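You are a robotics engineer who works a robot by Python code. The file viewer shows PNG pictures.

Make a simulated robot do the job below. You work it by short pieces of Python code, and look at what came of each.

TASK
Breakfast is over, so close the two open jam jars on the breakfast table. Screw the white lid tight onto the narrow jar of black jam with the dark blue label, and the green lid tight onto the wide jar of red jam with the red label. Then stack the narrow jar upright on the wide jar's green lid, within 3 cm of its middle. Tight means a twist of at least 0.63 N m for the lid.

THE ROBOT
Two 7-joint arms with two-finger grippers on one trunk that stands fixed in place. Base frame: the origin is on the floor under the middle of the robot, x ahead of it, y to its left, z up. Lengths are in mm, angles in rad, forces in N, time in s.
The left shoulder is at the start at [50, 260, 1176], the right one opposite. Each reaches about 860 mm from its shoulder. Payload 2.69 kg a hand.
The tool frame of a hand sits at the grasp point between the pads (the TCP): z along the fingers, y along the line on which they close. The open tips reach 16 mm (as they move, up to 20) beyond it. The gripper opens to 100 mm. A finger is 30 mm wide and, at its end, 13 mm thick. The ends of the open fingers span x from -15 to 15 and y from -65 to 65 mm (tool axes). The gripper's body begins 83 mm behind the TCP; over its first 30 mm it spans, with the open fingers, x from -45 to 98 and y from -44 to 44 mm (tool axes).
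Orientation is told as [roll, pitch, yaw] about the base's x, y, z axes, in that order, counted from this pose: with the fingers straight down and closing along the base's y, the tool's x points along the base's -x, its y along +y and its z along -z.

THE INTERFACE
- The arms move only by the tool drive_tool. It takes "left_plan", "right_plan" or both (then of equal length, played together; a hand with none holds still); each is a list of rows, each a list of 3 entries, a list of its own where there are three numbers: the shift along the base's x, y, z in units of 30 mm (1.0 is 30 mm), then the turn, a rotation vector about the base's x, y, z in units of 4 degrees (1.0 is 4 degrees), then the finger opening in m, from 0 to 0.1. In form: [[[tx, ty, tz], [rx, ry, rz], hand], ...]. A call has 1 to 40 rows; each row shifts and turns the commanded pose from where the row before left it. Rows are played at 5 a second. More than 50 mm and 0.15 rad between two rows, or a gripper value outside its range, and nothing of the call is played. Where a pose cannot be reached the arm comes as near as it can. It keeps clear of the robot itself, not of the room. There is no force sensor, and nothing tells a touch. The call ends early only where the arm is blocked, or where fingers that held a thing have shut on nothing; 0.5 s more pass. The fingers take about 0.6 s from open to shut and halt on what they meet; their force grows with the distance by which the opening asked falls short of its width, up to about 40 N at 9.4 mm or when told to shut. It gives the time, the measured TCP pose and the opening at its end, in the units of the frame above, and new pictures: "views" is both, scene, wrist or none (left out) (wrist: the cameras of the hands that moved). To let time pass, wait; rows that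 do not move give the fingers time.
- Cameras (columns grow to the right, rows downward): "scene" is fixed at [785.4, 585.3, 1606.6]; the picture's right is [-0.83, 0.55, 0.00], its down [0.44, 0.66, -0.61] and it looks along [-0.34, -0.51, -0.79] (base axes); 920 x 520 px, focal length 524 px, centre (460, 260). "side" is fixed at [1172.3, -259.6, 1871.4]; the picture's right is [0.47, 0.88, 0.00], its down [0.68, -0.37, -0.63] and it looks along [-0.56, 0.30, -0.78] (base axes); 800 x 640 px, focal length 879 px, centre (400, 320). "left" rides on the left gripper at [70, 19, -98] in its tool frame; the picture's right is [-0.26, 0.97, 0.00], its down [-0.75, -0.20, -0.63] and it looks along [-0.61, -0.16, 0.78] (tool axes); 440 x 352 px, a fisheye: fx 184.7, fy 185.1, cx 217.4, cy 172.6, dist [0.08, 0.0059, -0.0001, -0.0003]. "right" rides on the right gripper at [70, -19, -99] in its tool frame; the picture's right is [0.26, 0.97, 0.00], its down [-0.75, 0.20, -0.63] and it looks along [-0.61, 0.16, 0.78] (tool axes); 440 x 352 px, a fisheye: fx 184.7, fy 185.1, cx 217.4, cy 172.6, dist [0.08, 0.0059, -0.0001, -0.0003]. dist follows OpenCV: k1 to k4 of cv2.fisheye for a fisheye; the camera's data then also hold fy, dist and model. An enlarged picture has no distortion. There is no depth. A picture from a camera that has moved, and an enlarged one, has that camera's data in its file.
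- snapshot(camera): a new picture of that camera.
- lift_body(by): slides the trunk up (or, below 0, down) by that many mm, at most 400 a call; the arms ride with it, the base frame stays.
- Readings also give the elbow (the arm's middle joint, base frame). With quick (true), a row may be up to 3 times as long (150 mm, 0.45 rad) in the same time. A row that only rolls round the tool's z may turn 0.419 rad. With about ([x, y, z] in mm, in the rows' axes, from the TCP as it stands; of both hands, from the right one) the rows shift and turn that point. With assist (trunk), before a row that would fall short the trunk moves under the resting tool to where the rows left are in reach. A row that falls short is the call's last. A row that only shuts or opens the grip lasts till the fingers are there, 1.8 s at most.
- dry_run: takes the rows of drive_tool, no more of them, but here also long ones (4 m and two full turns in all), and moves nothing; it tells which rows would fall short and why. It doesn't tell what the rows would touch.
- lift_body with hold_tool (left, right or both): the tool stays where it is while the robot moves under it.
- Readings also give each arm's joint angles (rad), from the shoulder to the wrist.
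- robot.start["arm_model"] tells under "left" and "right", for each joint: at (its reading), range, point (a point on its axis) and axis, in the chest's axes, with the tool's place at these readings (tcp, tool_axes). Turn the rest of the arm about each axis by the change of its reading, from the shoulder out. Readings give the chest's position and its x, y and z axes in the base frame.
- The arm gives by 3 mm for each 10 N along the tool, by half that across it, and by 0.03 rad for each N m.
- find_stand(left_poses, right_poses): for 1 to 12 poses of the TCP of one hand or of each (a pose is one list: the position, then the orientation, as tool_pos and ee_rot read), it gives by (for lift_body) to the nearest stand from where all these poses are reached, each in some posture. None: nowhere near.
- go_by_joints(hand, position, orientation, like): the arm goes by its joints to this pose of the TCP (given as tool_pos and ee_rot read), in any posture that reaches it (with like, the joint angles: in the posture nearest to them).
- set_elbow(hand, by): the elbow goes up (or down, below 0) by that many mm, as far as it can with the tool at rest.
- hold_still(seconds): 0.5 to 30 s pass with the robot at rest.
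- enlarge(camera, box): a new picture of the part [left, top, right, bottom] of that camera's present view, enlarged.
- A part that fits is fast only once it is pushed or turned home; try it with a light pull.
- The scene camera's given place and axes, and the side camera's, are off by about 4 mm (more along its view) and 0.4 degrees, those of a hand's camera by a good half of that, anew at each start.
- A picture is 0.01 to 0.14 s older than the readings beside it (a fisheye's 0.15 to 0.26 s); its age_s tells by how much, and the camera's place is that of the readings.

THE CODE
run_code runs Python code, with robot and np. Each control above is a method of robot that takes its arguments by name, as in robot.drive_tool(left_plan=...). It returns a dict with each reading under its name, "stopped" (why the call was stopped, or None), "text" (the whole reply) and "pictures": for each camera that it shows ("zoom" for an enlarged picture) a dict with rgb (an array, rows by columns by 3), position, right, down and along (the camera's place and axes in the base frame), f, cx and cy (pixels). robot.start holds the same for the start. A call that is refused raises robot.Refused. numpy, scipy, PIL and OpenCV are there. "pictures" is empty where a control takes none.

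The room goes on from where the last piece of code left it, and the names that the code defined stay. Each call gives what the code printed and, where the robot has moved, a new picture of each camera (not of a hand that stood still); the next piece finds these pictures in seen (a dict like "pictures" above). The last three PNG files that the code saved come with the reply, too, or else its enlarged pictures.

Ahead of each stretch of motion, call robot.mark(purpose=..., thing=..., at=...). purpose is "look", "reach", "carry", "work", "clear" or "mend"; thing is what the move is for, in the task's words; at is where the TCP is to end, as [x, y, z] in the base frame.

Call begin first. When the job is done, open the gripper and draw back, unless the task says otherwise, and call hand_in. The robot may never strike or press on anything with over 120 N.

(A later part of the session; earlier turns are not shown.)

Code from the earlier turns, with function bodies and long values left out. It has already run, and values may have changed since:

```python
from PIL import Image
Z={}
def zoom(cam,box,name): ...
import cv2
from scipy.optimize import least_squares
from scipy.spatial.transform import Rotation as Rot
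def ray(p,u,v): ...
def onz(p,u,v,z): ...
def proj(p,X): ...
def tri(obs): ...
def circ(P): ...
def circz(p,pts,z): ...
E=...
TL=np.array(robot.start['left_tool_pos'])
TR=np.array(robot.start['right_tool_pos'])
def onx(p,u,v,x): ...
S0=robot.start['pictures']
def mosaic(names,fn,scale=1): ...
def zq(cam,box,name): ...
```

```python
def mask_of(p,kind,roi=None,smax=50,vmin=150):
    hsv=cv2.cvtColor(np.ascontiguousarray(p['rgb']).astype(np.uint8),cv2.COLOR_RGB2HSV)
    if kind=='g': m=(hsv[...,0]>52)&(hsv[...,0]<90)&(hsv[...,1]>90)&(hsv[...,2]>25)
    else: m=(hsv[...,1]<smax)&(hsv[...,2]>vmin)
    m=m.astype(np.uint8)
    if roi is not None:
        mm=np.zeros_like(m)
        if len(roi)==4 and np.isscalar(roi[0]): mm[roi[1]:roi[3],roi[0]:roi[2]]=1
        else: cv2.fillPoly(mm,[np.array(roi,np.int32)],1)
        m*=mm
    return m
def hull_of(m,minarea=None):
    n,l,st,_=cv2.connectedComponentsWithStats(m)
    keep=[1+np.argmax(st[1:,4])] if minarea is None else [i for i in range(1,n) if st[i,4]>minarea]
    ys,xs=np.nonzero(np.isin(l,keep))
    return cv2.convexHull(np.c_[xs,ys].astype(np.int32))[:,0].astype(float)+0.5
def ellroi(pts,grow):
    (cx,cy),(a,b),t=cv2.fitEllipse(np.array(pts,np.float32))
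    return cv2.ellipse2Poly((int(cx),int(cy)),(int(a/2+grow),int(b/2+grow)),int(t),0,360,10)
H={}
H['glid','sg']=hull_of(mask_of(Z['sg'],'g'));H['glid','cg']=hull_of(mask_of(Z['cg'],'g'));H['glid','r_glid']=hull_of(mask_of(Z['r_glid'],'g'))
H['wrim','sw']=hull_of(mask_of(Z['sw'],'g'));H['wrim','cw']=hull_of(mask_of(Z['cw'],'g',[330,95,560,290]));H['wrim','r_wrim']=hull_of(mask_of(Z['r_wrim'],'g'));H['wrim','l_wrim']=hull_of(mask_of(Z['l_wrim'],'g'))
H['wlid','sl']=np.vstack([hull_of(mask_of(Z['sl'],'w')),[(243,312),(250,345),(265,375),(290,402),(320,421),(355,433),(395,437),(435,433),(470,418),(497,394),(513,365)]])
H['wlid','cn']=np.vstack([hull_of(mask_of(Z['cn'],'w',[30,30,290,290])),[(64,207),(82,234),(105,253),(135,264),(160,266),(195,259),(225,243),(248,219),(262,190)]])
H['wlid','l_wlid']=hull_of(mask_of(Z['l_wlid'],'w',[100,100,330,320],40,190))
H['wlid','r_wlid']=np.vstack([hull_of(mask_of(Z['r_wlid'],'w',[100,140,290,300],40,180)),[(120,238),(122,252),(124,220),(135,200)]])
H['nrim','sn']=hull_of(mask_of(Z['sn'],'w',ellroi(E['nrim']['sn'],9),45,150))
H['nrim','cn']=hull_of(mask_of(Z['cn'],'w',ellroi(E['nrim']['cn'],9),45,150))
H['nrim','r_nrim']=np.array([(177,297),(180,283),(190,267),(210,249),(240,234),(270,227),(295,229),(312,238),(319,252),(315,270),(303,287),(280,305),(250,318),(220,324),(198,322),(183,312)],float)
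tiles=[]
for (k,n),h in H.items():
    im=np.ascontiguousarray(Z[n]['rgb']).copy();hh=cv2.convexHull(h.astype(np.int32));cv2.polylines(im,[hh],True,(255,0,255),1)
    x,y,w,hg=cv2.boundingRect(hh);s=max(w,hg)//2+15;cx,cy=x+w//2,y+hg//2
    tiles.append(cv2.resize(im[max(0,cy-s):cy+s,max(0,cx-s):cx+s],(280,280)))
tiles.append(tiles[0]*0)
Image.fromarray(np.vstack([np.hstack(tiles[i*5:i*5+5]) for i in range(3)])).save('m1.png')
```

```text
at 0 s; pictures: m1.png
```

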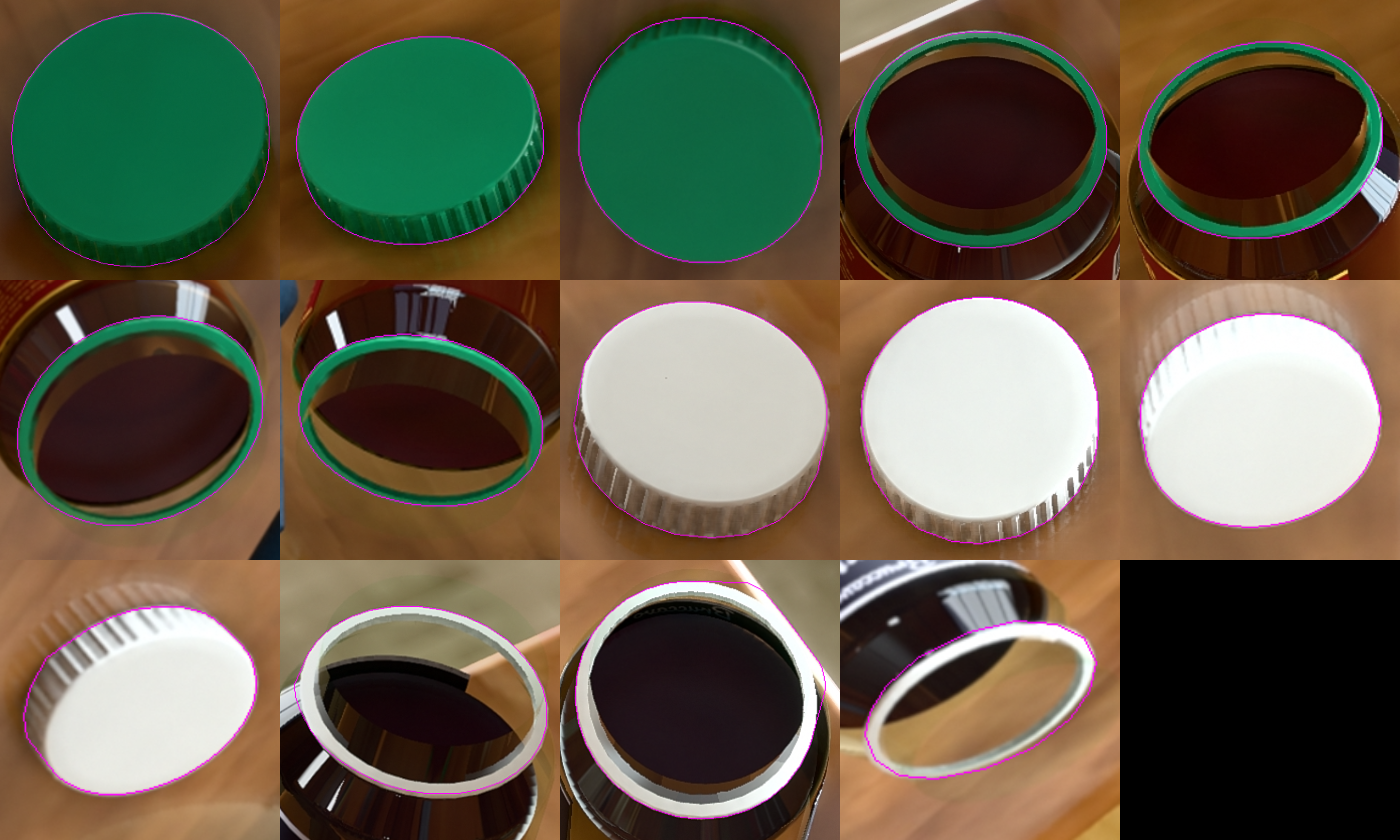

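```python
h=H['nrim','sn'];H['nrim','sn']=np.vstack([h[h[:,0]>312],[(307,198),(308,215),(313,236),(328,262),(355,288),(390,307),(425,318),(460,320),(495,315),(530,301),(555,279),(569,254),(572,232)]])
h=H['nrim','cn'];H['nrim','cn']=np.vstack([h[~((h[:,0]>600)&(h[:,1]<262))],[(600,140),(628,152),(655,172),(675,198),(687,228),(690,256)]])
def camof(p):
    if np.linalg.norm(p['position']-S0['scene']['position'])<1: return 'scene'
    if np.linalg.norm(p['position']-S0['side']['position'])<1: return 'side'
    return 'left' if np.linalg.norm(p['position']-S0['left']['position'])<2 else 'right'
CAMS=['scene','side','left','right']
def corr(p,c):
    B=np.c_[p['right'],p['down'],p['along']];q=dict(p)
    q['position']=p['position']+B@c[:3];B2=B@Rot.from_rotvec(np.radians(c[3:])).as_matrix()
    q['right'],q['down'],q['along']=B2.T;return q
TH=np.linspace(0,2*np.pi,120,endpoint=False);ND=np.c_[np.cos(TH[::8]),np.sin(TH[::8])]
def ring(x,y,z,r): return np.c_[x+r*np.cos(TH),y+r*np.sin(TH),z+0*TH]
def silres(p,h,x,y,z,r,hh,fil=0.):
    P=proj(p,np.vstack([ring(x,y,z,r-fil),ring(x,y,z-fil,r),ring(x,y,z-hh,r)]))
    d=np.dot(np.array([x,y,z])-p['position'],p['along'])
    return ((P@ND.T).max(0)-(h@ND.T).max(0))*d/p['f']
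R0=np.diag([-1.,1,-1])
def Rtool(rpy): return Rot.from_euler('xyz',rpy).as_matrix()@R0
OBJ=['glid','wlid','wrim','nrim']
# finger obs: zoom, hand, sx(tool), sy, top/bottom, u,v
FO=[('sL2','l',-1,1,0,616,280),('sL2','l',-1,-1,0,239,410),('sL2','l',1,1,0,563,224),('sL2','l',-1,1,1,640,375),
    ('cL2','l',-1,1,0,506,328),('cL2','l',-1,-1,0,265,118),('cL2','l',-1,-1,1,229,180),
    ('lfA','l',1,-1,0,227,234),('lfA','l',-1,-1,0,307,346),('lfA','l',1,-1,1,236,111),('lfB','l',1,1,0,160,262),('lfB','l',-1,1,0,162,402),('lfB','l',1,1,1,159,130),
    ('rfA','r',1,-1,0,265,265),('rfA','r',-1,-1,0,267,412),('rfA','r',1,-1,1,271,132),('rfB','r',1,1,0,202,231),('rfB','r',-1,1,0,119,346),('rfB','r',1,1,1,192,105),
    ('sR2','r',-1,-1,0,178,381),('sR2','r',1,1,0,586,146),('sR2','r',-1,1,0,625,215)]
TP={'l':(TL,Rtool(robot.start['left_ee_rot'])),'r':(TR,Rtool(robot.start['right_ee_rot']))}
def res0(v,show=False):
    C={c:v[6*i:6*i+6] for i,c in enumerate(CAMS)};O={o:v[24+5*i:29+5*i] for i,o in enumerate(OBJ)};f=v[44:49]
    r=[]
    for c in CAMS: r.append(C[c]/(np.array([3,3,5,.3,.3,.3])*(1 if c in CAMS[:2] else .55)))
    for (k,n),h in H.items():
        e=silres(corr(Z[n],C[camof(Z[n])]),h,*O[k],fil=0.8 if 'lid' in k else 0)
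        if show: print(k,n,np.abs(e).max().round(2))
        r.append(e/0.6)
    for n,hd,sx,sy,tb,u,w in FO:
        p=corr(Z[n],C[camof(Z[n])]);X=TP[hd][0]+TP[hd][1]@np.array([sx*f[0],sy*f[1+2*tb],f[2+2*tb]])
        e=(proj(p,X)[0]-[u,w])*np.dot(X-p['position'],p['along'])/p['f']
        if show: print(n,e)
        r.append(e/0.4)
    r.append([((O['glid'][2]-O['glid'][4])-(O['wlid'][2]-O['wlid'][4]))/0.3])
    return np.concatenate(r)
v0=np.r_[np.zeros(24),635,-138,800,36.5,14,645,284,800,30,14,622,51,870,36,2,588,394,880,30,2,12,43,-21,51,4]
s=least_squares(res0,v0,loss='soft_l1');res0(s.x,True);V0=s.x
CAL={c:s.x[6*i:6*i+6] for i,c in enumerate(CAMS)};O={o:s.x[24+5*i:29+5*i] for i,o in enumerate(OBJ)}
sd=np.sqrt(np.diag(np.linalg.inv(s.jac.T@s.jac)))
print(CAL,O,s.x[44:],sd[24:],sep='\n')
```

```text
glid sg 0.4
glid cg 0.21
glid r_glid 0.28
wrim sw 0.19
wrim cw 0.28
wrim r_wrim 0.29
wrim l_wrim 0.33
wlid sl 0.43
wlid cn 0.28
wlid l_wlid 0.32
wlid r_wlid 0.98
nrim sn 0.6
nrim cn 0.65
nrim r_nrim 1.24
sL2 [0.11 0.06]
sL2 [ 0.02 -0.16]
sL2 [-0.06 -0.14]
sL2 [0.11 0.23]
cL2 [-0.   -0.27]
cL2 [-0.07 -0.23]
cL2 [-0.11  0.25]
lfA [-0.11 -0.18]
lfA [ 0.02 -0.02]
lfA [-0.05  0.08]
lfB [0.13 0.  ]
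lfB [ 0.05 -0.06]
lfB [0.04 0.43]
rfA [0.06 0.05]
rfA [ 0.04 -0.18]
rfA [-0.06  0.14]
rfB [ 0.2  -0.21]
rfB [ 0.05 -0.19]
rfB [-0.06  0.13]
sR2 [-0.02 -0.26]
sR2 [-0.48  0.08]
sR2 [0.2  0.42]
{'scene': array([-6.53, -1.63,  0.79, -0.11, -0.17, -0.19]), 'side': array([-0.48,  1.82,  2.73,  0.15, -0.14, -0.28]), 'left': array([-0.32,  1.51, -0.99,  0.07, -0.34,  0.01]), 'right': array([ 0.66, -0.04,  4.1 , -0.15, -0.13,  0.19])}
{'glid': array([ 639.92, -139.19,  802.72,   36.67,   13.41]), 'wlid': array([648.68, 280.83, 803.58,  29.69,  14.24]), 'wrim': array([626.43,  49.61, 871.09,  36.42,   1.3 ]), 'nrim': array([591.29, 390.54, 884.9 ,  29.27,   3.28])}
[ 10.37  42.96 -21.13  50.97   5.58]
[0.93 0.54 2.45 0.21 0.88 0.7  0.73 2.15 0.16 0.67 0.66 0.46 2.08 0.18 0.7  0.55 0.75 2.06 0.21 0.84 0.15 0.16 1.7  0.28 1.75]
at 0 s; pictures: none, as the robot has not moved
```

```python
def C_(n,cam=None): return corr(Z[n],CAL[cam or camof(Z[n])])
def draw(p,curves,col=(255,0,255),im=None,gain=1):
    if im is None: im=np.clip(np.ascontiguousarray(p['rgb']).astype(float)*gain,0,255).astype(np.uint8)
    for c in curves:
        P=proj(p,c)-0.5
        cv2.polylines(im,[np.round(P*16).astype(np.int32)],True,col,1,cv2.LINE_AA,4)
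    return im
def rz(p,u,v,xy,r=None,z=None,far=False):
    d=ray(p,u,v);o=p['position']
    if z is not None: return np.linalg.norm(onz(p,u,v,z)[:2]-xy)
    e=o[:2]-xy;a=d[:2]@d[:2];b=e@d[:2]
    if r is None: t=-b/a; X=o+t*d; return np.linalg.norm(X[:2]-xy),X[2]
    t=(-b+(1 if far else -1)*np.sqrt(b*b-a*(e@e-r*r)))/a; return (o+t*d)[2]
W=O['wrim'][:2];N=O['nrim'][:2]
print('wide tangent',rz(C_('sw'),225,290,W),rz(C_('sw'),543,285,W),rz(C_('cw'),335,235,W),rz(C_('cw'),575,250,W))
print('narrow tangent',rz(C_('sn'),245,335,N),rz(C_('sn'),545,410,N),rz(C_('cn'),423,300,N),rz(C_('cn'),695,345,N))
print('wide base z',rz(C_('sw'),380,527,W,43),rz(C_('cw'),478,396,W,43),'shoulder',rz(C_('sw'),385,413,W,43),rz(C_('l_wrim'),210,152,W,43))
print('narrow base z',rz(C_('sn'),340,570,N,35.5),rz(C_('cn'),550,502,N,35.5),'shoulder',rz(C_('sn'),380,377,N,35.5),rz(C_('cn'),560,412,N,35.5))
print('narrow top',rz(C_('sn'),460,87,N,27,far=True),rz(C_('cn'),575,124,N,27,far=True))
print('wide top',rz(C_('cg'),715,362,W,34,far=True),rz(C_('l_wrim'),200,352,W,34,far=True))
def tipcurves(T,R,y,z,r=6.5,hx=8.5):
    out=[]
    for sy in (-1,1):
        for sx in (-1,1):
            c=T+R@np.array([sx*hx,sy*y,z]);out.append(c)
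    return out
def sph(p,c,r):
    d=c-p['position'];d/=np.linalg.norm(d);a=np.cross(d,[0.3,0.1,1]);a/=np.linalg.norm(a);b=np.cross(d,a)
    return c+r*(np.outer(np.cos(TH),a)+np.outer(np.sin(TH),b))
ims=[]
for n in ['sL2','cL2']:
    p=C_(n);ims.append(draw(p,[sph(p,c,6.5) for c in tipcurves(*TP['l'],58.5,9.5)]))
Image.fromarray(np.vstack([ims[0][300:640],ims[1][100:520,:800]])).save('m1.png')
ims=[]
for n,hd in [('lfA','l'),('lfB','l'),('rfA','r'),('rfB','r')]:
    p=C_(n);ims.append(draw(p,[sph(p,c,6.5) for c in tipcurves(*TP[hd],58.5,9.5)])[:300,60:380])
Image.fromarray(np.hstack(ims)).save('m2.png')
a=Z['sn']['rgb'][50:340,270:620].astype(float);b=Z['cg']['rgb'][330:520,560:900].astype(float)
def st(a): return np.clip((a-np.median(a,axis=(0,1)))*4+128,0,255).astype(np.uint8)
Image.fromarray(np.hstack([cv2.resize(st(a),(700,580)),cv2.resize(st(b),(700,580))])).save('m3.png')
```

```text
wide tangent (np.float64(43.266823283714004), np.float64(852.0645385357482)) (np.float64(43.49154746082631), np.float64(858.5451637455443)) (np.float64(42.80902614217164), np.float64(861.3395634646233)) (np.float64(42.987104884356725), np.float64(817.2993457890507))
narrow tangent (np.float64(35.41480014997112), np.float64(826.0981316878258)) (np.float64(35.554765427278625), np.float64(828.8493491966096)) (np.float64(35.754360016743455), np.float64(839.145886901138)) (np.float64(35.296987809128126), np.float64(851.5691643576359))
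wide base z 794.7013013207973 793.5310061169986 shoulder 857.1102854889372 854.9090995038127
narrow base z 792.7524319356605 796.9466628324556 shoulder 865.1496404996092 870.8806546454496
narrow top 897.8312654037098 898.6268884303213
wide top 884.6974176189553 882.3469716557338
at 0 s; pictures: m1.png, m2.png, m3.png
```

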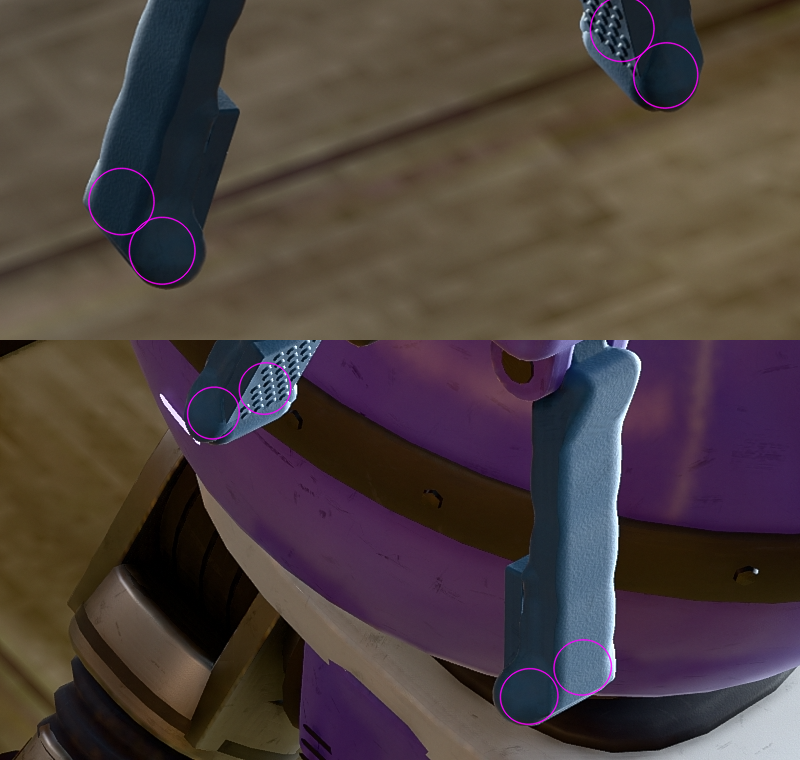

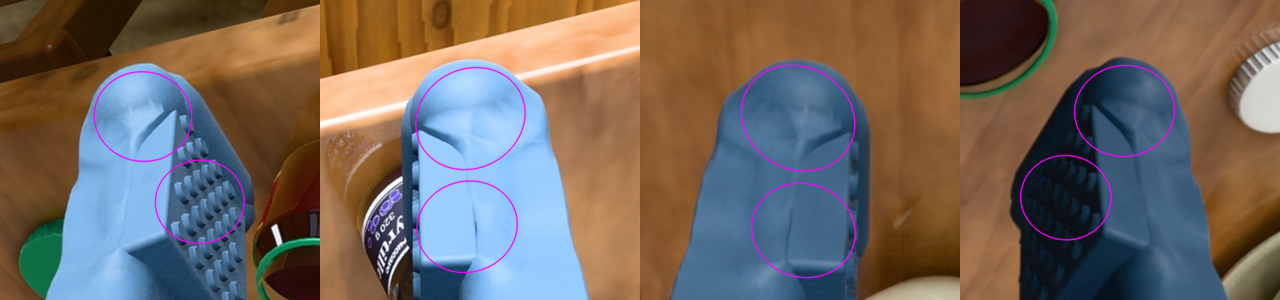

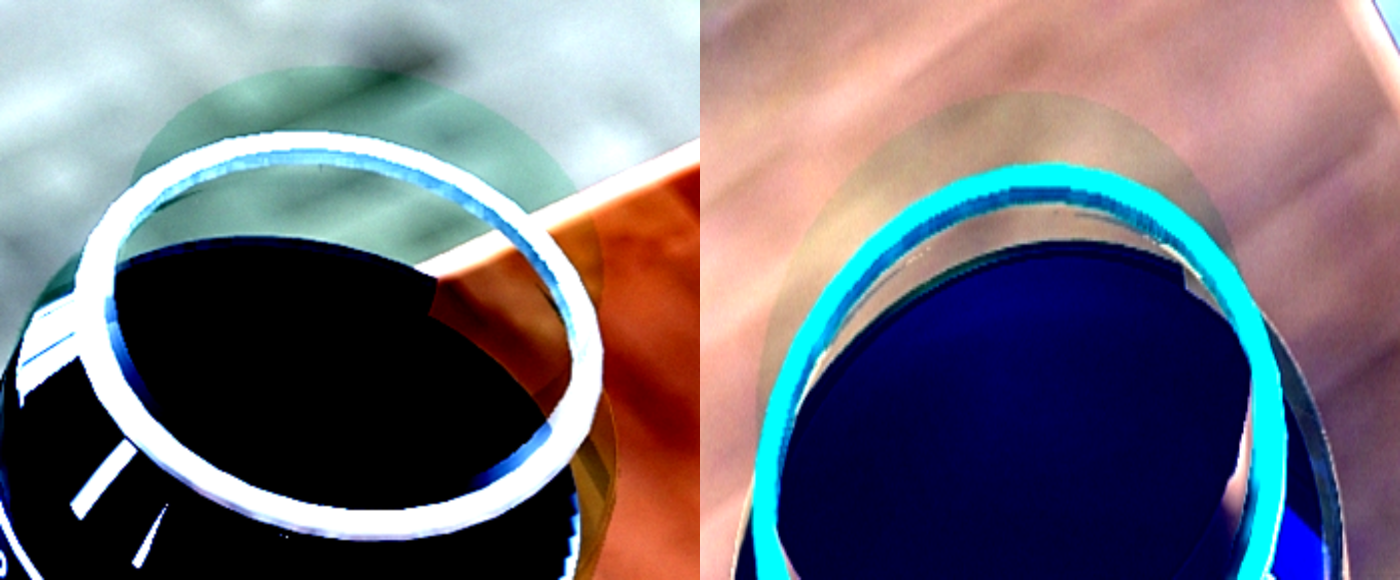

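```python
from scipy.spatial.transform import Slerp
from scipy.interpolate import PchipInterpolator
ST=dict(robot.start)
def pose(h,st=None):
    st=st or ST
    return np.array(st[h+'_tool_pos'],float),Rtool(st[h+'_ee_rot'])
def rpy(R): return Rot.from_matrix(R@R0).as_euler('xyz')
def Rdown(yaw): return Rot.from_euler('z',yaw,degrees=True).as_matrix()@R0
def Rside(head,tilt=8):
    a,t=np.radians([head,tilt]);z=np.array([np.cos(a)*np.cos(t),np.sin(a)*np.cos(t),-np.sin(t)]);x=np.array([np.cos(a)*np.sin(t),np.sin(a)*np.sin(t),np.cos(t)])
    return np.c_[x,np.cross(z,x),z]
AM=robot.start['arm_model'];CH=np.array([0,0,1175.6])
def fk(h,q):
    m=AM[h];R=np.eye(3);t=np.zeros(3);pts=[]
    for i in range(7):
        p=np.array(m['point'][i]);a=np.array(m['axis'][i]);a=a/np.linalg.norm(a)
        pts.append(R@p+t+CH)
        Ri=Rot.from_rotvec(a*(q[i]-m['at'][i])).as_matrix();t=t+R@(p-Ri@p);R=R@Ri
    return R@np.array(m['tcp'])+t+CH,R@np.array(m['tool_axes']).T,np.array(pts)
def ik(h,P,R,q0,w=1.0,elbow=None):
    lo,hi=np.array(AM[h]['range']).T
    def f(q):
        p,r,pts=fk(h,q)
        return np.r_[p-P,300*Rot.from_matrix(r@R.T).as_rotvec(),w*(q-q0),[] if elbow is None else 0.05*(pts[3][2]-elbow)]
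    s=least_squares(f,np.clip(q0,lo+1e-3,hi-1e-3),bounds=(lo,hi));return s.x,np.linalg.norm(s.fun[:6])
print(robot.dry_run(left_plan=[[[(591-372.6)/30,(390.5-242.3)/30,(960-1119)/30],[0,0,130/4],0.1],[[0,0,-102/30],[0,0,0],0.1],[[0,-200/30,1],[0,0,0],0.1],[[58/30,90/30,-77/30],[0,0,0],0.1],[[-60/30,-90/30,100/30],[0,0,0],0.1],[[0,0,0],[0,0,-40],0.1],[[0,0,0],[0,0,-40],0.1]]))
qR=np.array(ST['right_joint angles']);qL=np.array(ST['left_joint angles'])
for h,P,hd in [('right',[585,190,835],30),('right',[585,190,835],40),('left',[626,50,833],-10),('left',[595,35,833],-20)]:
  for el in (950,1050,1150):
    for q0 in ([1.2,.3,-1,1,-1.3,-.5,0],[1.2,.3,-1,1,1.5,.5,-2.5],[1.2,.3,-1,1,1.5,.5,2.5],[1.2,.3,-1,1,1.5,-.5,2.5],[1.2,.3,-1,1,-1.5,.5,0]):
        q,e=ik(h,np.array(P),Rside(hd),np.array(q0),elbow=el,w=.3)
        if e<1: print(h,hd,el,q,fk(h,q)[2][3])
```

```text
{'stopped': None, 'text': 'every row is in reach', 'every row is in reach': '', 'pictures': {}}
right 30 950 [ 0.79 -0.14 -1.46  1.   -0.84 -0.66 -1.38] [ 282.26 -192.9   950.11]
right 30 950 [ 0.79 -0.14 -1.46  1.   -0.84 -0.66 -1.38] [ 282.11 -192.88  949.96]
right 30 950 [ 0.79 -0.14 -1.46  1.    2.3   0.66  1.76] [ 282.07 -192.87  949.93]
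right 30 950 [ 0.79 -0.14 -1.46  1.   -0.84 -0.66 -1.38] [ 282.09 -192.88  949.94]
right 30 1050 [ 1.2  -0.25 -2.18  1.   -0.4  -0.91 -0.89] [ 339.94 -163.23 1049.64]
right 30 1050 [ 1.2  -0.25 -2.18  1.   -0.4  -0.91 -0.89] [ 339.93 -163.26 1049.6 ]
right 30 1050 [ 1.2  -0.25 -2.18  1.    2.74  0.91  2.25] [ 339.9  -163.34 1049.47]
right 30 1050 [ 1.2  -0.25 -2.18  1.   -0.4  -0.91 -0.89] [ 339.92 -163.29 1049.55]
right 30 1150 [ 1.36 -0.4  -2.54  1.   -0.15 -0.97 -0.62] [ 339.17 -120.54 1096.68]
right 30 1150 [ 1.36 -0.4  -2.54  1.   -0.15 -0.97 -0.62] [ 339.17 -120.54 1096.68]
right 30 1150 [ 1.28 -0.31 -2.35  1.    2.86  0.95  2.38] [ 342.53 -144.58 1073.62]
right 30 1150 [ 1.36 -0.4  -2.54  1.   -0.15 -0.97 -0.62] [ 339.17 -120.54 1096.68]
right 40 950 [ 0.8  -0.08 -1.43  1.03 -0.92 -0.44 -1.33] [ 287.6  -214.6   950.26]
right 40 950 [ 0.8  -0.08 -1.43  1.03 -0.92 -0.44 -1.33] [ 287.07 -214.5   949.72]
right 40 950 [ 0.8  -0.08 -1.43  1.03  2.22  0.44  1.81] [ 287.41 -214.56  950.07]
right 40 950 [ 0.34 -0.4  -0.47  1.02  0.66 -0.13  2.3 ] [ 168.18 -122.69  899.07]
right 40 950 [ 0.8  -0.08 -1.43  1.03 -0.92 -0.44 -1.33] [ 287.44 -214.57  950.1 ]
right 40 1050 [ 1.2  -0.17 -2.15  1.03 -0.62 -0.75 -0.79] [ 347.13 -188.19 1049.7 ]
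right 40 1050 [ 1.2  -0.17 -2.15  1.03 -0.62 -0.75 -0.79] [ 347.08 -188.31 1049.52]
right 40 1050 [ 1.2  -0.17 -2.15  1.03  2.52  0.75  2.36] [ 347.09 -188.29 1049.54]
right 40 1050 [ 0.35 -0.4  -0.47  1.02  0.66 -0.13  2.3 ] [ 168.36 -122.68  899.15]
right 40 1050 [ 1.2  -0.17 -2.15  1.03 -0.62 -0.75 -0.79] [ 347.1  -188.26 1049.59]
right 40 1150 [ 1.39 -0.35 -2.57  1.03 -0.38 -0.87 -0.47] [ 348.45 -137.53 1103.35]
right 40 1150 [ 1.39 -0.35 -2.57  1.03 -0.38 -0.87 -0.47] [ 348.45 -137.53 1103.35]
right 40 1150 [ 1.39 -0.35 -2.57  1.03  2.76  0.87  2.67] [ 348.45 -137.51 1103.36]
right 40 1150 [ 0.35 -0.4  -0.47  1.02  0.66 -0.13  2.3 ] [ 168.55 -122.68  899.23]
right 40 1150 [ 1.39 -0.35 -2.57  1.03 -0.38 -0.87 -0.47] [ 348.45 -137.53 1103.35]
left -10 950 [ 0.77  0.34 -1.42  1.41 -0.73 -0.91 -1.38] [273.21 352.89 950.08]
left -10 950 [ 0.77  0.34 -1.42  1.41 -0.74 -0.91 -1.38] [272.98 352.85 949.85]
left -10 950 [ 0.77  0.34 -1.42  1.41  2.41  0.91  1.76] [273.07 352.9  949.95]
left -10 950 [ 0.77  0.34 -1.42  1.41  2.41  0.91  1.76] [272.96 352.88 949.84]
left -10 950 [ 0.77  0.34 -1.42  1.41 -0.74 -0.91 -1.38] [273.08 352.87 949.95]
left -10 1050 [ 1.2   0.27 -2.06  1.41 -0.45 -1.15 -0.97] [ 347.01  332.52 1049.77]
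left -10 1050 [ 1.2   0.27 -2.06  1.41 -0.45 -1.15 -0.97] [ 346.94  332.59 1049.64]
left -10 1050 [ 1.2   0.27 -2.06  1.41  2.69  1.15  2.18] [ 346.92  332.65 1049.63]
left -10 1050 [ 1.2   0.27 -2.06  1.41  2.69  1.15  2.18] [ 346.88  332.69 1049.57]
left -10 1050 [ 1.2   0.27 -2.06  1.41 -0.45 -1.15 -0.97] [ 346.96  332.57 1049.68]
left -10 1150 [ 1.48  0.02 -2.57  1.41 -0.14 -1.27 -0.57] [ 377.34  254.57 1129.51]
left -10 1150 [ 1.48  0.02 -2.57  1.41 -0.14 -1.27 -0.57] [ 377.34  254.57 1129.51]
left -10 1150 [ 1.38  0.15 -2.35  1.41  2.86  1.23  2.4 ] [ 369.52  294.55 1098.02]
left -10 1150 [ 1.38  0.15 -2.35  1.41  2.86  1.23  2.4 ] [ 369.52  294.55 1098.02]
left -10 1150 [ 1.48  0.02 -2.57  1.41 -0.14 -1.27 -0.57] [ 377.34  254.57 1129.51]
left -20 950 [ 0.74  0.42 -1.43  1.52 -0.79 -0.78 -1.37] [261.34 377.52 950.14]
left -20 950 [ 0.74  0.42 -1.43  1.52 -0.79 -0.78 -1.38] [260.96 377.45 949.75]
left -20 950 [ 0.74  0.42 -1.43  1.52  2.35  0.78  1.77] [261.21 377.53 950.02]
left -20 950 [ 0.74  0.42 -1.43  1.52  2.35  0.78  1.77] [261.09 377.51 949.9 ]
left -20 950 [ 0.74  0.42 -1.43  1.52 -0.79 -0.78 -1.37] [261.22 377.5  950.01]
left -20 1050 [ 1.19  0.35 -2.07  1.52 -0.59 -1.06 -0.95] [ 340.28  356.01 1049.81]
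left -20 1050 [ 1.19  0.35 -2.06  1.52 -0.6  -1.06 -0.95] [ 340.15  356.14 1049.59]
left -20 1050 [ 1.19  0.35 -2.06  1.52  2.55  1.06  2.19] [ 340.19  356.13 1049.68]
left -20 1050 [ 1.19  0.35 -2.06  1.52  2.55  1.06  2.19] [ 340.13  356.19 1049.59]
left -20 1050 [ 1.19  0.35 -2.06  1.52 -0.59 -1.06 -0.95] [ 340.22  356.07 1049.7 ]
left -20 1150 [ 1.49  0.08 -2.57  1.52 -0.33 -1.25 -0.55] [ 377.39  274.73 1131.96]
left -20 1150 [ 1.49  0.08 -2.57  1.52 -0.33 -1.25 -0.55] [ 377.39  274.73 1131.96]
left -20 1150 [ 1.49  0.08 -2.57  1.52  2.81  1.25  2.59] [ 377.39  274.79 1131.97]
left -20 1150 [ 1.49  0.08 -2.57  1.52  2.81  1.25  2.59] [ 377.39  274.79 1131.97]
left -20 1150 [ 1.49  0.08 -2.57  1.52 -0.33 -1.25 -0.55] [ 377.39  274.73 1131.96]
at 0 s; pictures: scene, side
```

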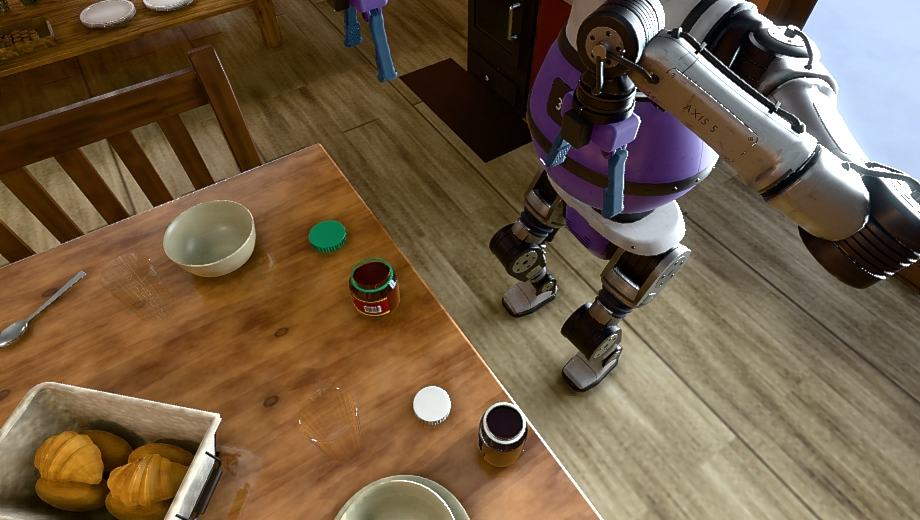

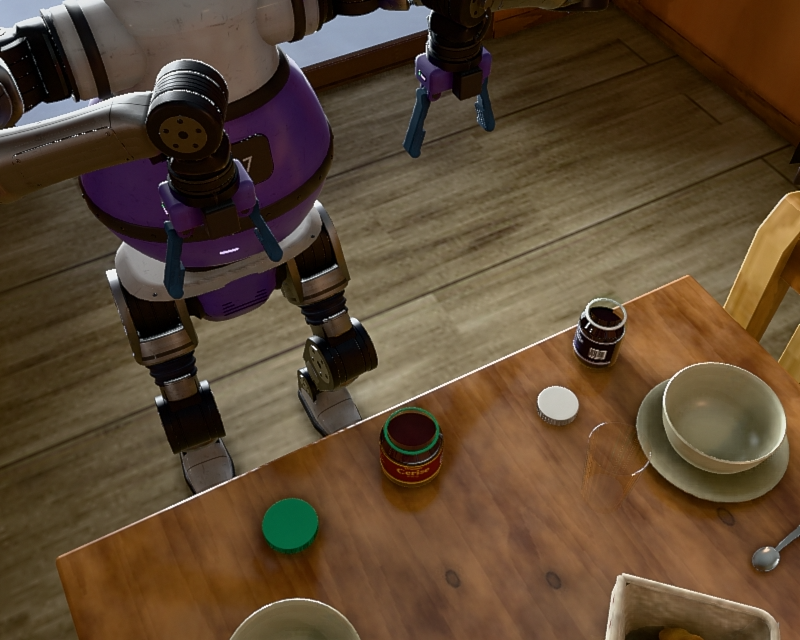

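```python
def PO(P,R): return [float(x) for x in P]+[float(x) for x in rpy(R)]
Lp=[PO([591,390,858],Rdown(130)),PO([585,190,858],Rdown(130)),PO([649,281,811],Rdown(130)),PO([585,190,950],Rdown(130)),PO([626,50,833],Rside(-10)),PO([595,35,833],Rside(-10)),PO([585,190,833],Rside(-10)),PO([595,35,950],Rside(-10)),PO([490,200,845],Rside(-10))]
Rp=[PO([585,190,835],Rside(32)),PO([490,130,850],Rside(32)),PO([640,-139,811],Rdown(0)),PO([595,35,930],Rdown(30))]
print(robot.find_stand(left_poses=Lp,right_poses=Rp))
print(rpy(Rside(32)))
for dz in (0,-100):
    CH=np.array([0,0,1175.6+dz])
    q,e=ik('right',np.array([490,130,855.]),Rside(32),np.array([1,0,-1.5,1,-.8,-.66,-1.38]),elbow=1000+dz*.5,w=.3);print(q,e)
    for t in np.linspace(0,1,11):
        p,R,pts=fk('right',qR+(q-qR)*t);print(p,R[:,2],pts[3],pts[5])
CH=np.array([0,0,1175.6])
pS=corr(S0['side'],CAL['side']);pC=corr(S0['scene'],CAL['scene'])
print('badge',tri([(pS,248,162),(pC,558,103)]))
pl=corr(S0['left'],CAL['left']);pr=corr(S0['right'],CAL['right'])
print('chair top',tri([(pl,428,135),(pr,426,188),(pS,793,197)]))
```

```text
{'stopped': None, 'text': 'by: None', 'by': None, 'pictures': {}}
[ 0.    1.43 -2.58]
[ 1.03  0.11 -1.91  1.58 -0.59 -1.09 -1.26] 0.0003868975292139651
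[ 499.21 -120.41 1163.36] [-0.  0. -1.] [ 344.8  -381.18 1263.35] [ 499.38 -120.68 1368.36]
[ 502.3   -51.05 1113.94] [-0.04  0.24 -0.97] [ 355.   -370.85 1238.7 ] [ 510.54 -100.46 1312.73]
[ 497.94   14.62 1076.01] [-0.08  0.47 -0.88] [ 362.75 -360.44 1212.92] [ 514.52  -81.4  1256.37]
[ 491.48   72.92 1048.59] [-0.1   0.67 -0.74] [ 367.93 -349.98 1186.28] [ 511.35  -63.58 1200.25]
[ 487.31  120.89 1028.54] [-0.07  0.82 -0.57] [ 370.48 -339.46 1159.07] [ 501.23  -47.06 1145.27]
[ 487.8   156.4  1011.34] [ 0.02  0.92 -0.39] [ 370.32 -328.92 1131.57] [ 484.43  -31.89 1092.32]
[492.84 178.19 992.25] [ 0.15  0.96 -0.24] [ 367.45 -318.35 1104.07] [ 461.37  -18.12 1042.22]
[499.95 185.77 967.54] [ 0.33  0.93 -0.14] [ 361.87 -307.78 1076.87] [432.56  -5.78 995.69]
[504.94 179.43 935.49] [ 0.52  0.85 -0.09] [ 353.64 -297.21 1050.25] [398.59   5.09 953.38]
[503.02 160.24 896.89] [ 0.7   0.71 -0.09] [ 342.83 -286.65 1024.49] [360.11  14.49 915.86]
[490. 130. 855.] [ 0.84  0.52 -0.14] [ 329.55 -276.12  999.86] [317.85  22.41 883.55]
[ 1.19  0.15 -1.81  1.81 -0.36 -1.17 -1.43] 0.0005006312331854942
[ 499.21 -120.41 1063.36] [-0.  0. -1.] [ 344.8  -381.18 1163.35] [ 499.38 -120.68 1268.36]
[ 493.59  -45.72 1024.56] [-0.04  0.26 -0.96] [ 353.42 -372.15 1143.78] [ 501.85  -99.05 1222.33]
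[ 479.75   24.3  1000.35] [-0.09  0.5  -0.86] [ 360.46 -363.06 1123.41] [ 499.08  -78.88 1176.44]
[464.74  85.16 989.28] [-0.13  0.71 -0.69] [ 365.84 -353.91 1102.39] [ 491.2   -60.26 1131.33]
[454.71 133.74 986.94] [-0.12  0.86 -0.49] [ 369.51 -344.72 1080.86] [ 478.39  -43.25 1087.63]
[453.35 168.27 986.93] [-0.04  0.96 -0.29] [ 371.43 -335.5  1058.99] [ 460.92  -27.91 1045.91]
[460.93 188.09 982.41] [ 0.11  0.99 -0.12] [ 371.57 -326.24 1036.92] [ 439.15  -14.3  1006.7 ]
[474.29 193.31 967.83] [ 0.3   0.95 -0.01] [ 369.93 -316.97 1014.83] [413.48  -2.45 970.48]
[487.82 184.58 940.5 ] [0.5  0.86 0.01] [ 366.5  -307.69  992.85] [384.36   7.63 937.66]
[494.94 162.98 901.36] [ 0.7   0.72 -0.04] [ 361.3  -298.4   971.16] [352.31  15.91 908.6 ]
[490. 130. 855.] [ 0.84  0.52 -0.14] [ 354.38 -289.12  949.9 ] [317.85  22.41 883.55]
badge (array([ 205.57,    7.8 , 1031.39]), [0.3, 0.3])
chair top (array([563.11, 761.69, 916.05]), [6.8, 5.1, 9.7])
at 0 s; pictures: scene, side
```

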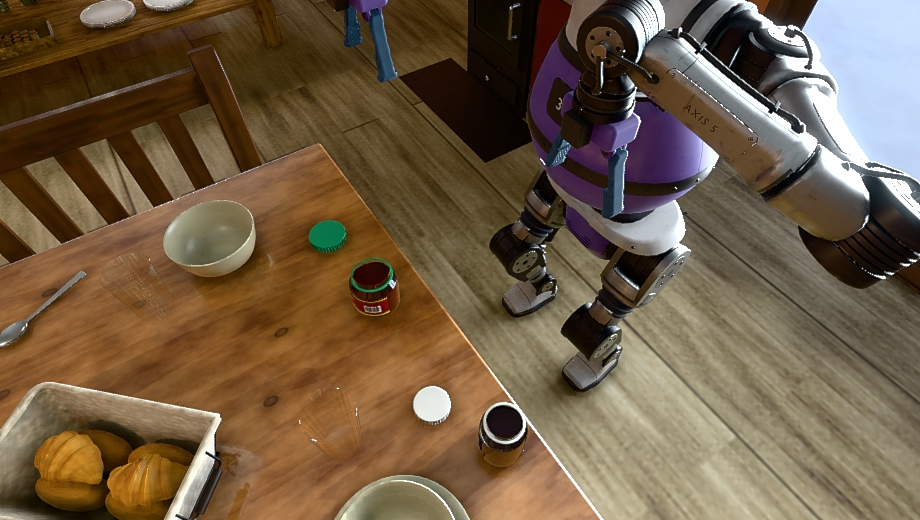

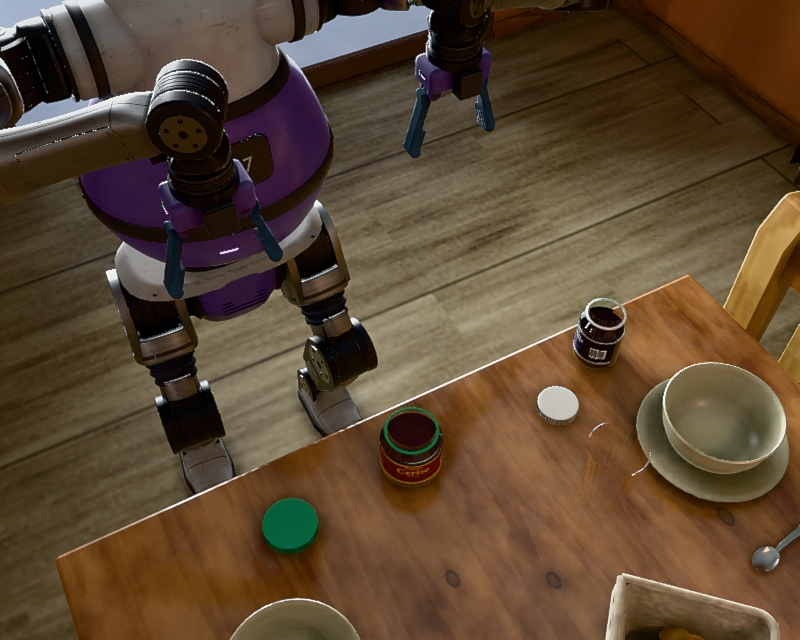

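```python
for p in Lp: print('L',np.array(p),robot.find_stand(left_poses=[p])['by'])
for p in Rp: print('R',np.array(p),robot.find_stand(right_poses=[p])['by'])
```

```text
L [591.   390.   858.     0.     0.     2.27] -100.0
L [585.   190.   858.     0.     0.     2.27] -100.0
L [649.   281.   811.     0.     0.     2.27] -100.0
L [585.   190.   950.     0.     0.     2.27] 0.0
L [626.    50.   833.     0.     1.43   2.97] 0.0
L [595.    35.   833.     0.     1.43   2.97] 0.0
L [585.   190.   833.     0.     1.43   2.97] 0.0
L [595.    35.   950.     0.     1.43   2.97] 0.0
L [490.   200.   845.     0.     1.43   2.97] 0.0
R [585.   190.   835.     0.     1.43  -2.58] -200.0
R [490.   130.   850.     0.     1.43  -2.58] 0.0
R [ 640. -139.  811.    0.    0.    0.] -100.0
R [595.    35.   930.     0.     0.     0.52] None
at 0 s; pictures: scene, side
```

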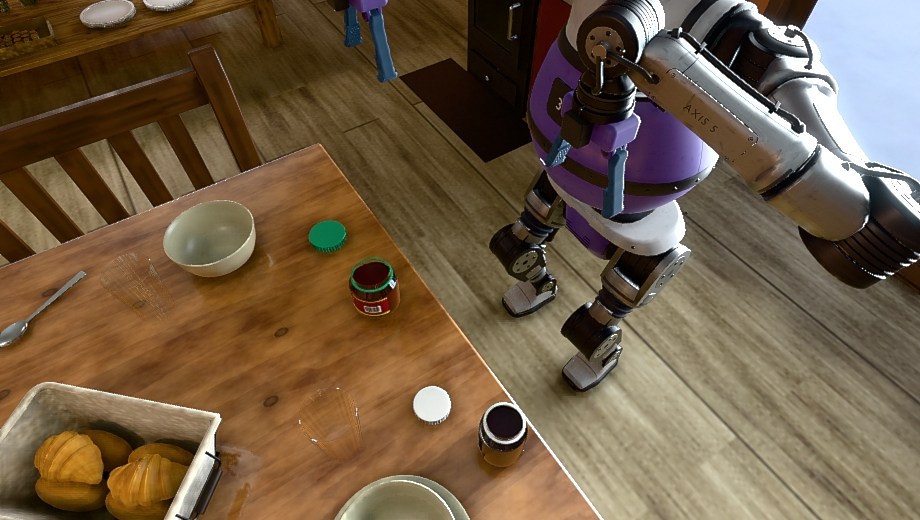

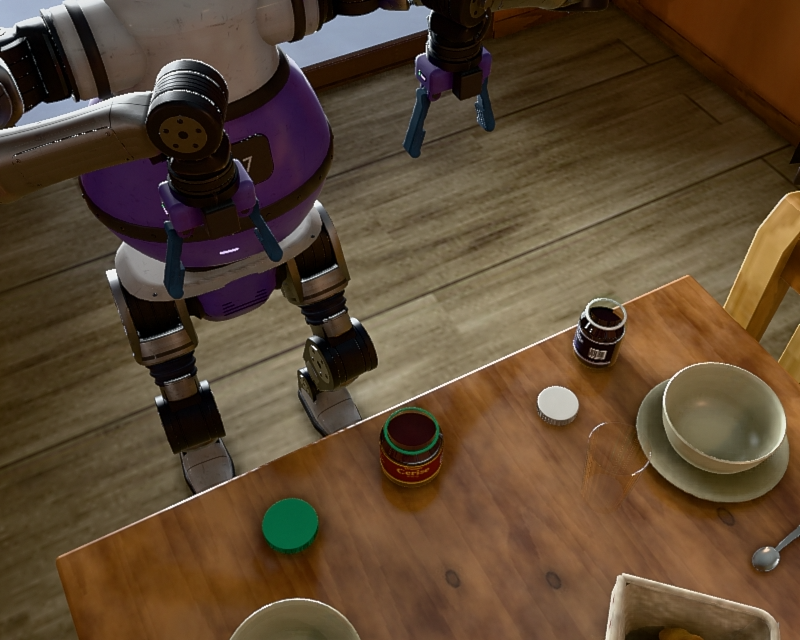

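```python
def dr(h,poses,g=0.1,start=None):
    P,R=start or pose(h);rows=[]
    for p,r in poses:
        p=np.array(p,float);rows.append([list((p-P)/30),list(np.degrees(Rot.from_matrix(r@R.T).as_rotvec())/4),g]);P,R=p,r
    return robot.dry_run(**{h+'_plan':rows})['text']
for xy in [(595,35),(590,25),(585,0),(580,-30),(600,-30)]:
    print(xy,dr('right',[([*xy,930],Rdown(30)),([*xy,890],Rdown(30))]),[robot.find_stand(right_poses=[PO([*xy,z],Rdown(-60))])['by'] for z in (930,890)])
for xy in [(585,190),(580,170),(575,155)]:
    print(xy,[(hd,robot.find_stand(right_poses=[PO([*xy,835],Rside(hd))])['by']) for hd in (20,30,40,50,60)])
print([robot.find_stand(left_poses=[PO([*xy,900],Rdown(0))])['by'] for xy in [(626,50),(595,35),(600,60),(580,0)]])
print(dr('left',[([626,50,930],Rdown(30)),([626,50,890],Rdown(30))]))
```

```text
(595, 35) every row is in reach [None, None]
(590, 25) every row is in reach [0.0, 0.0]
(585, 0) every row is in reach [0.0, 0.0]
(580, -30) every row is in reach [0.0, 0.0]
(600, -30) every row is in reach [0.0, 0.0]
(585, 190) [(20, -200.0), (30, -200.0), (40, -200.0), (50, -200.0), (60, -200.0)]
(580, 170) [(20, -200.0), (30, -200.0), (40, -100.0), (50, -200.0), (60, -200.0)]
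(575, 155) [(20, -100.0), (30, -100.0), (40, -100.0), (50, -100.0), (60, -200.0)]
[0.0, 0.0, 0.0, 0.0]
every row is in reach
at 0 s; pictures: scene, side
```

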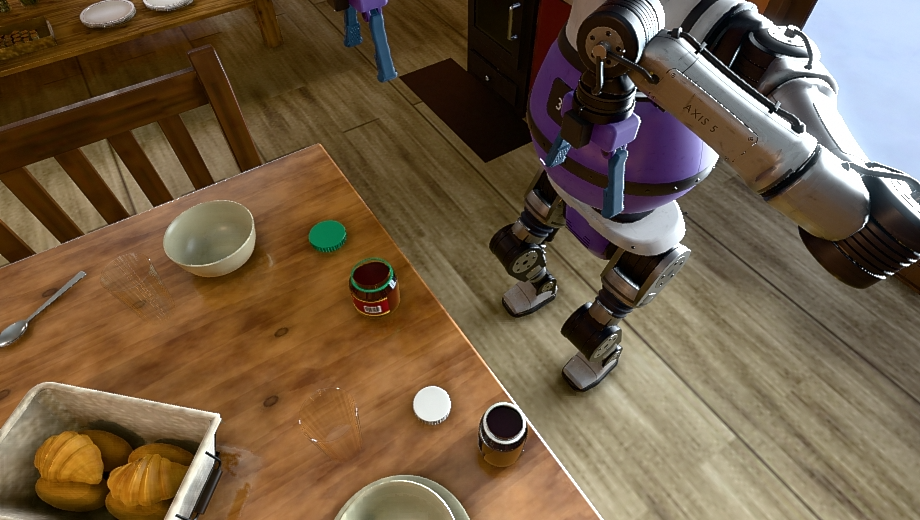

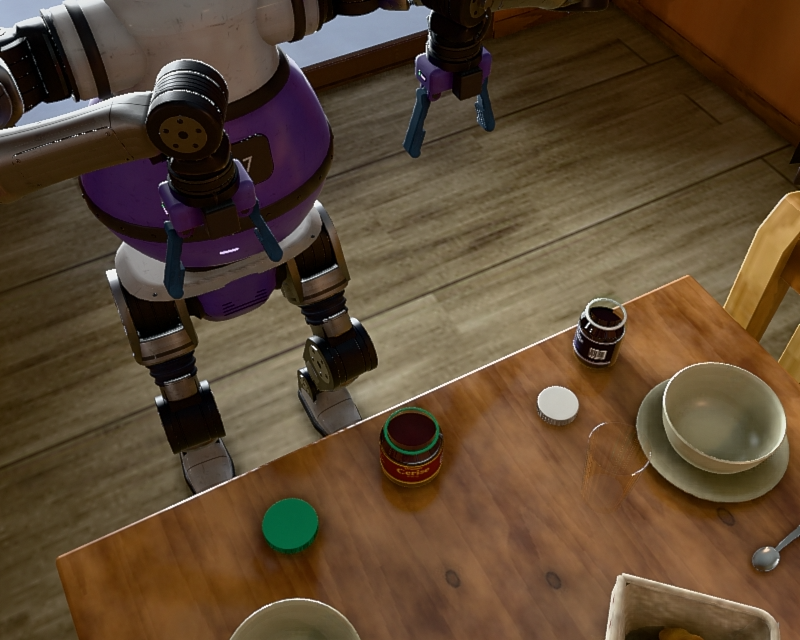

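```python
q,e=ik('right',np.array([490,130,855.]),Rside(32),np.array([1,0,-1.5,1,-.8,-.66,-1.38]),elbow=1000,w=.3)
ps=[fk('right',qR+(q-qR)*t)[:2] for t in np.linspace(0.1,1,10)]
print(dr('right',ps+[([585,190,835],Rside(32))]))
Lp2=Lp[:5]+[PO([592,25,833],Rside(-10)),PO([585,190,833],Rside(-10)),PO([592,25,950],Rside(-10)),PO([490,200,845],Rside(-10))]
print(robot.find_stand(left_poses=Lp2,right_poses=[PO([580,170,835],Rside(40)),Rp[1],Rp[2],PO([590,25,920],Rdown(30))]))
print(robot.find_stand(left_poses=Lp2,right_poses=[Rp[0],Rp[1],Rp[2],PO([590,25,920],Rdown(30))]))
for u,v in [(400,250),(470,343)]: print('edge',onz(pC,u,v,790))
print('edge',onz(C_('cn'),720,268,790),onz(C_('sw'),140,198,790))
zoom('side',[560,400,700,512],'sgl');zoom('scene',[260,375,420,470],'cgl')
```

```text
every row is in reach
{'stopped': None, 'text': 'by: -100.0', 'by': -100.0, 'pictures': {}}
{'stopped': None, 'text': 'by: -100.0', 'by': -100.0, 'pictures': {}}
edge [533.64 -31.89 790.  ]
edge [532.74 217.9  790.  ]
edge [533.48 392.56 790.  ] [533.48  19.43 790.  ]
sgl (640, 800, 3) {'position': array([1172.3, -259.6, 1871.4]), 'right': array([0.47, 0.88, 0.  ]), 'down': array([ 0.68, -0.37, -0.63]), 'along': array([-0.56,  0.3 , -0.78]), 'f': 5024.0, 'cx': -914.3, 'cy': -457.1, 'age_s': 0.084}
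cgl (520, 920, 3) {'position': array([ 785.4,  585.3, 1606.6]), 'right': array([-0.83,  0.55,  0.  ]), 'down': array([ 0.44,  0.66, -0.61]), 'along': array([-0.34, -0.51, -0.79]), 'f': 2867.0, 'cx': 1116.8, 'cy': -629.5, 'age_s': 0.113}
at 0 s; pictures: scene, side, sgl.png, cgl.png
```

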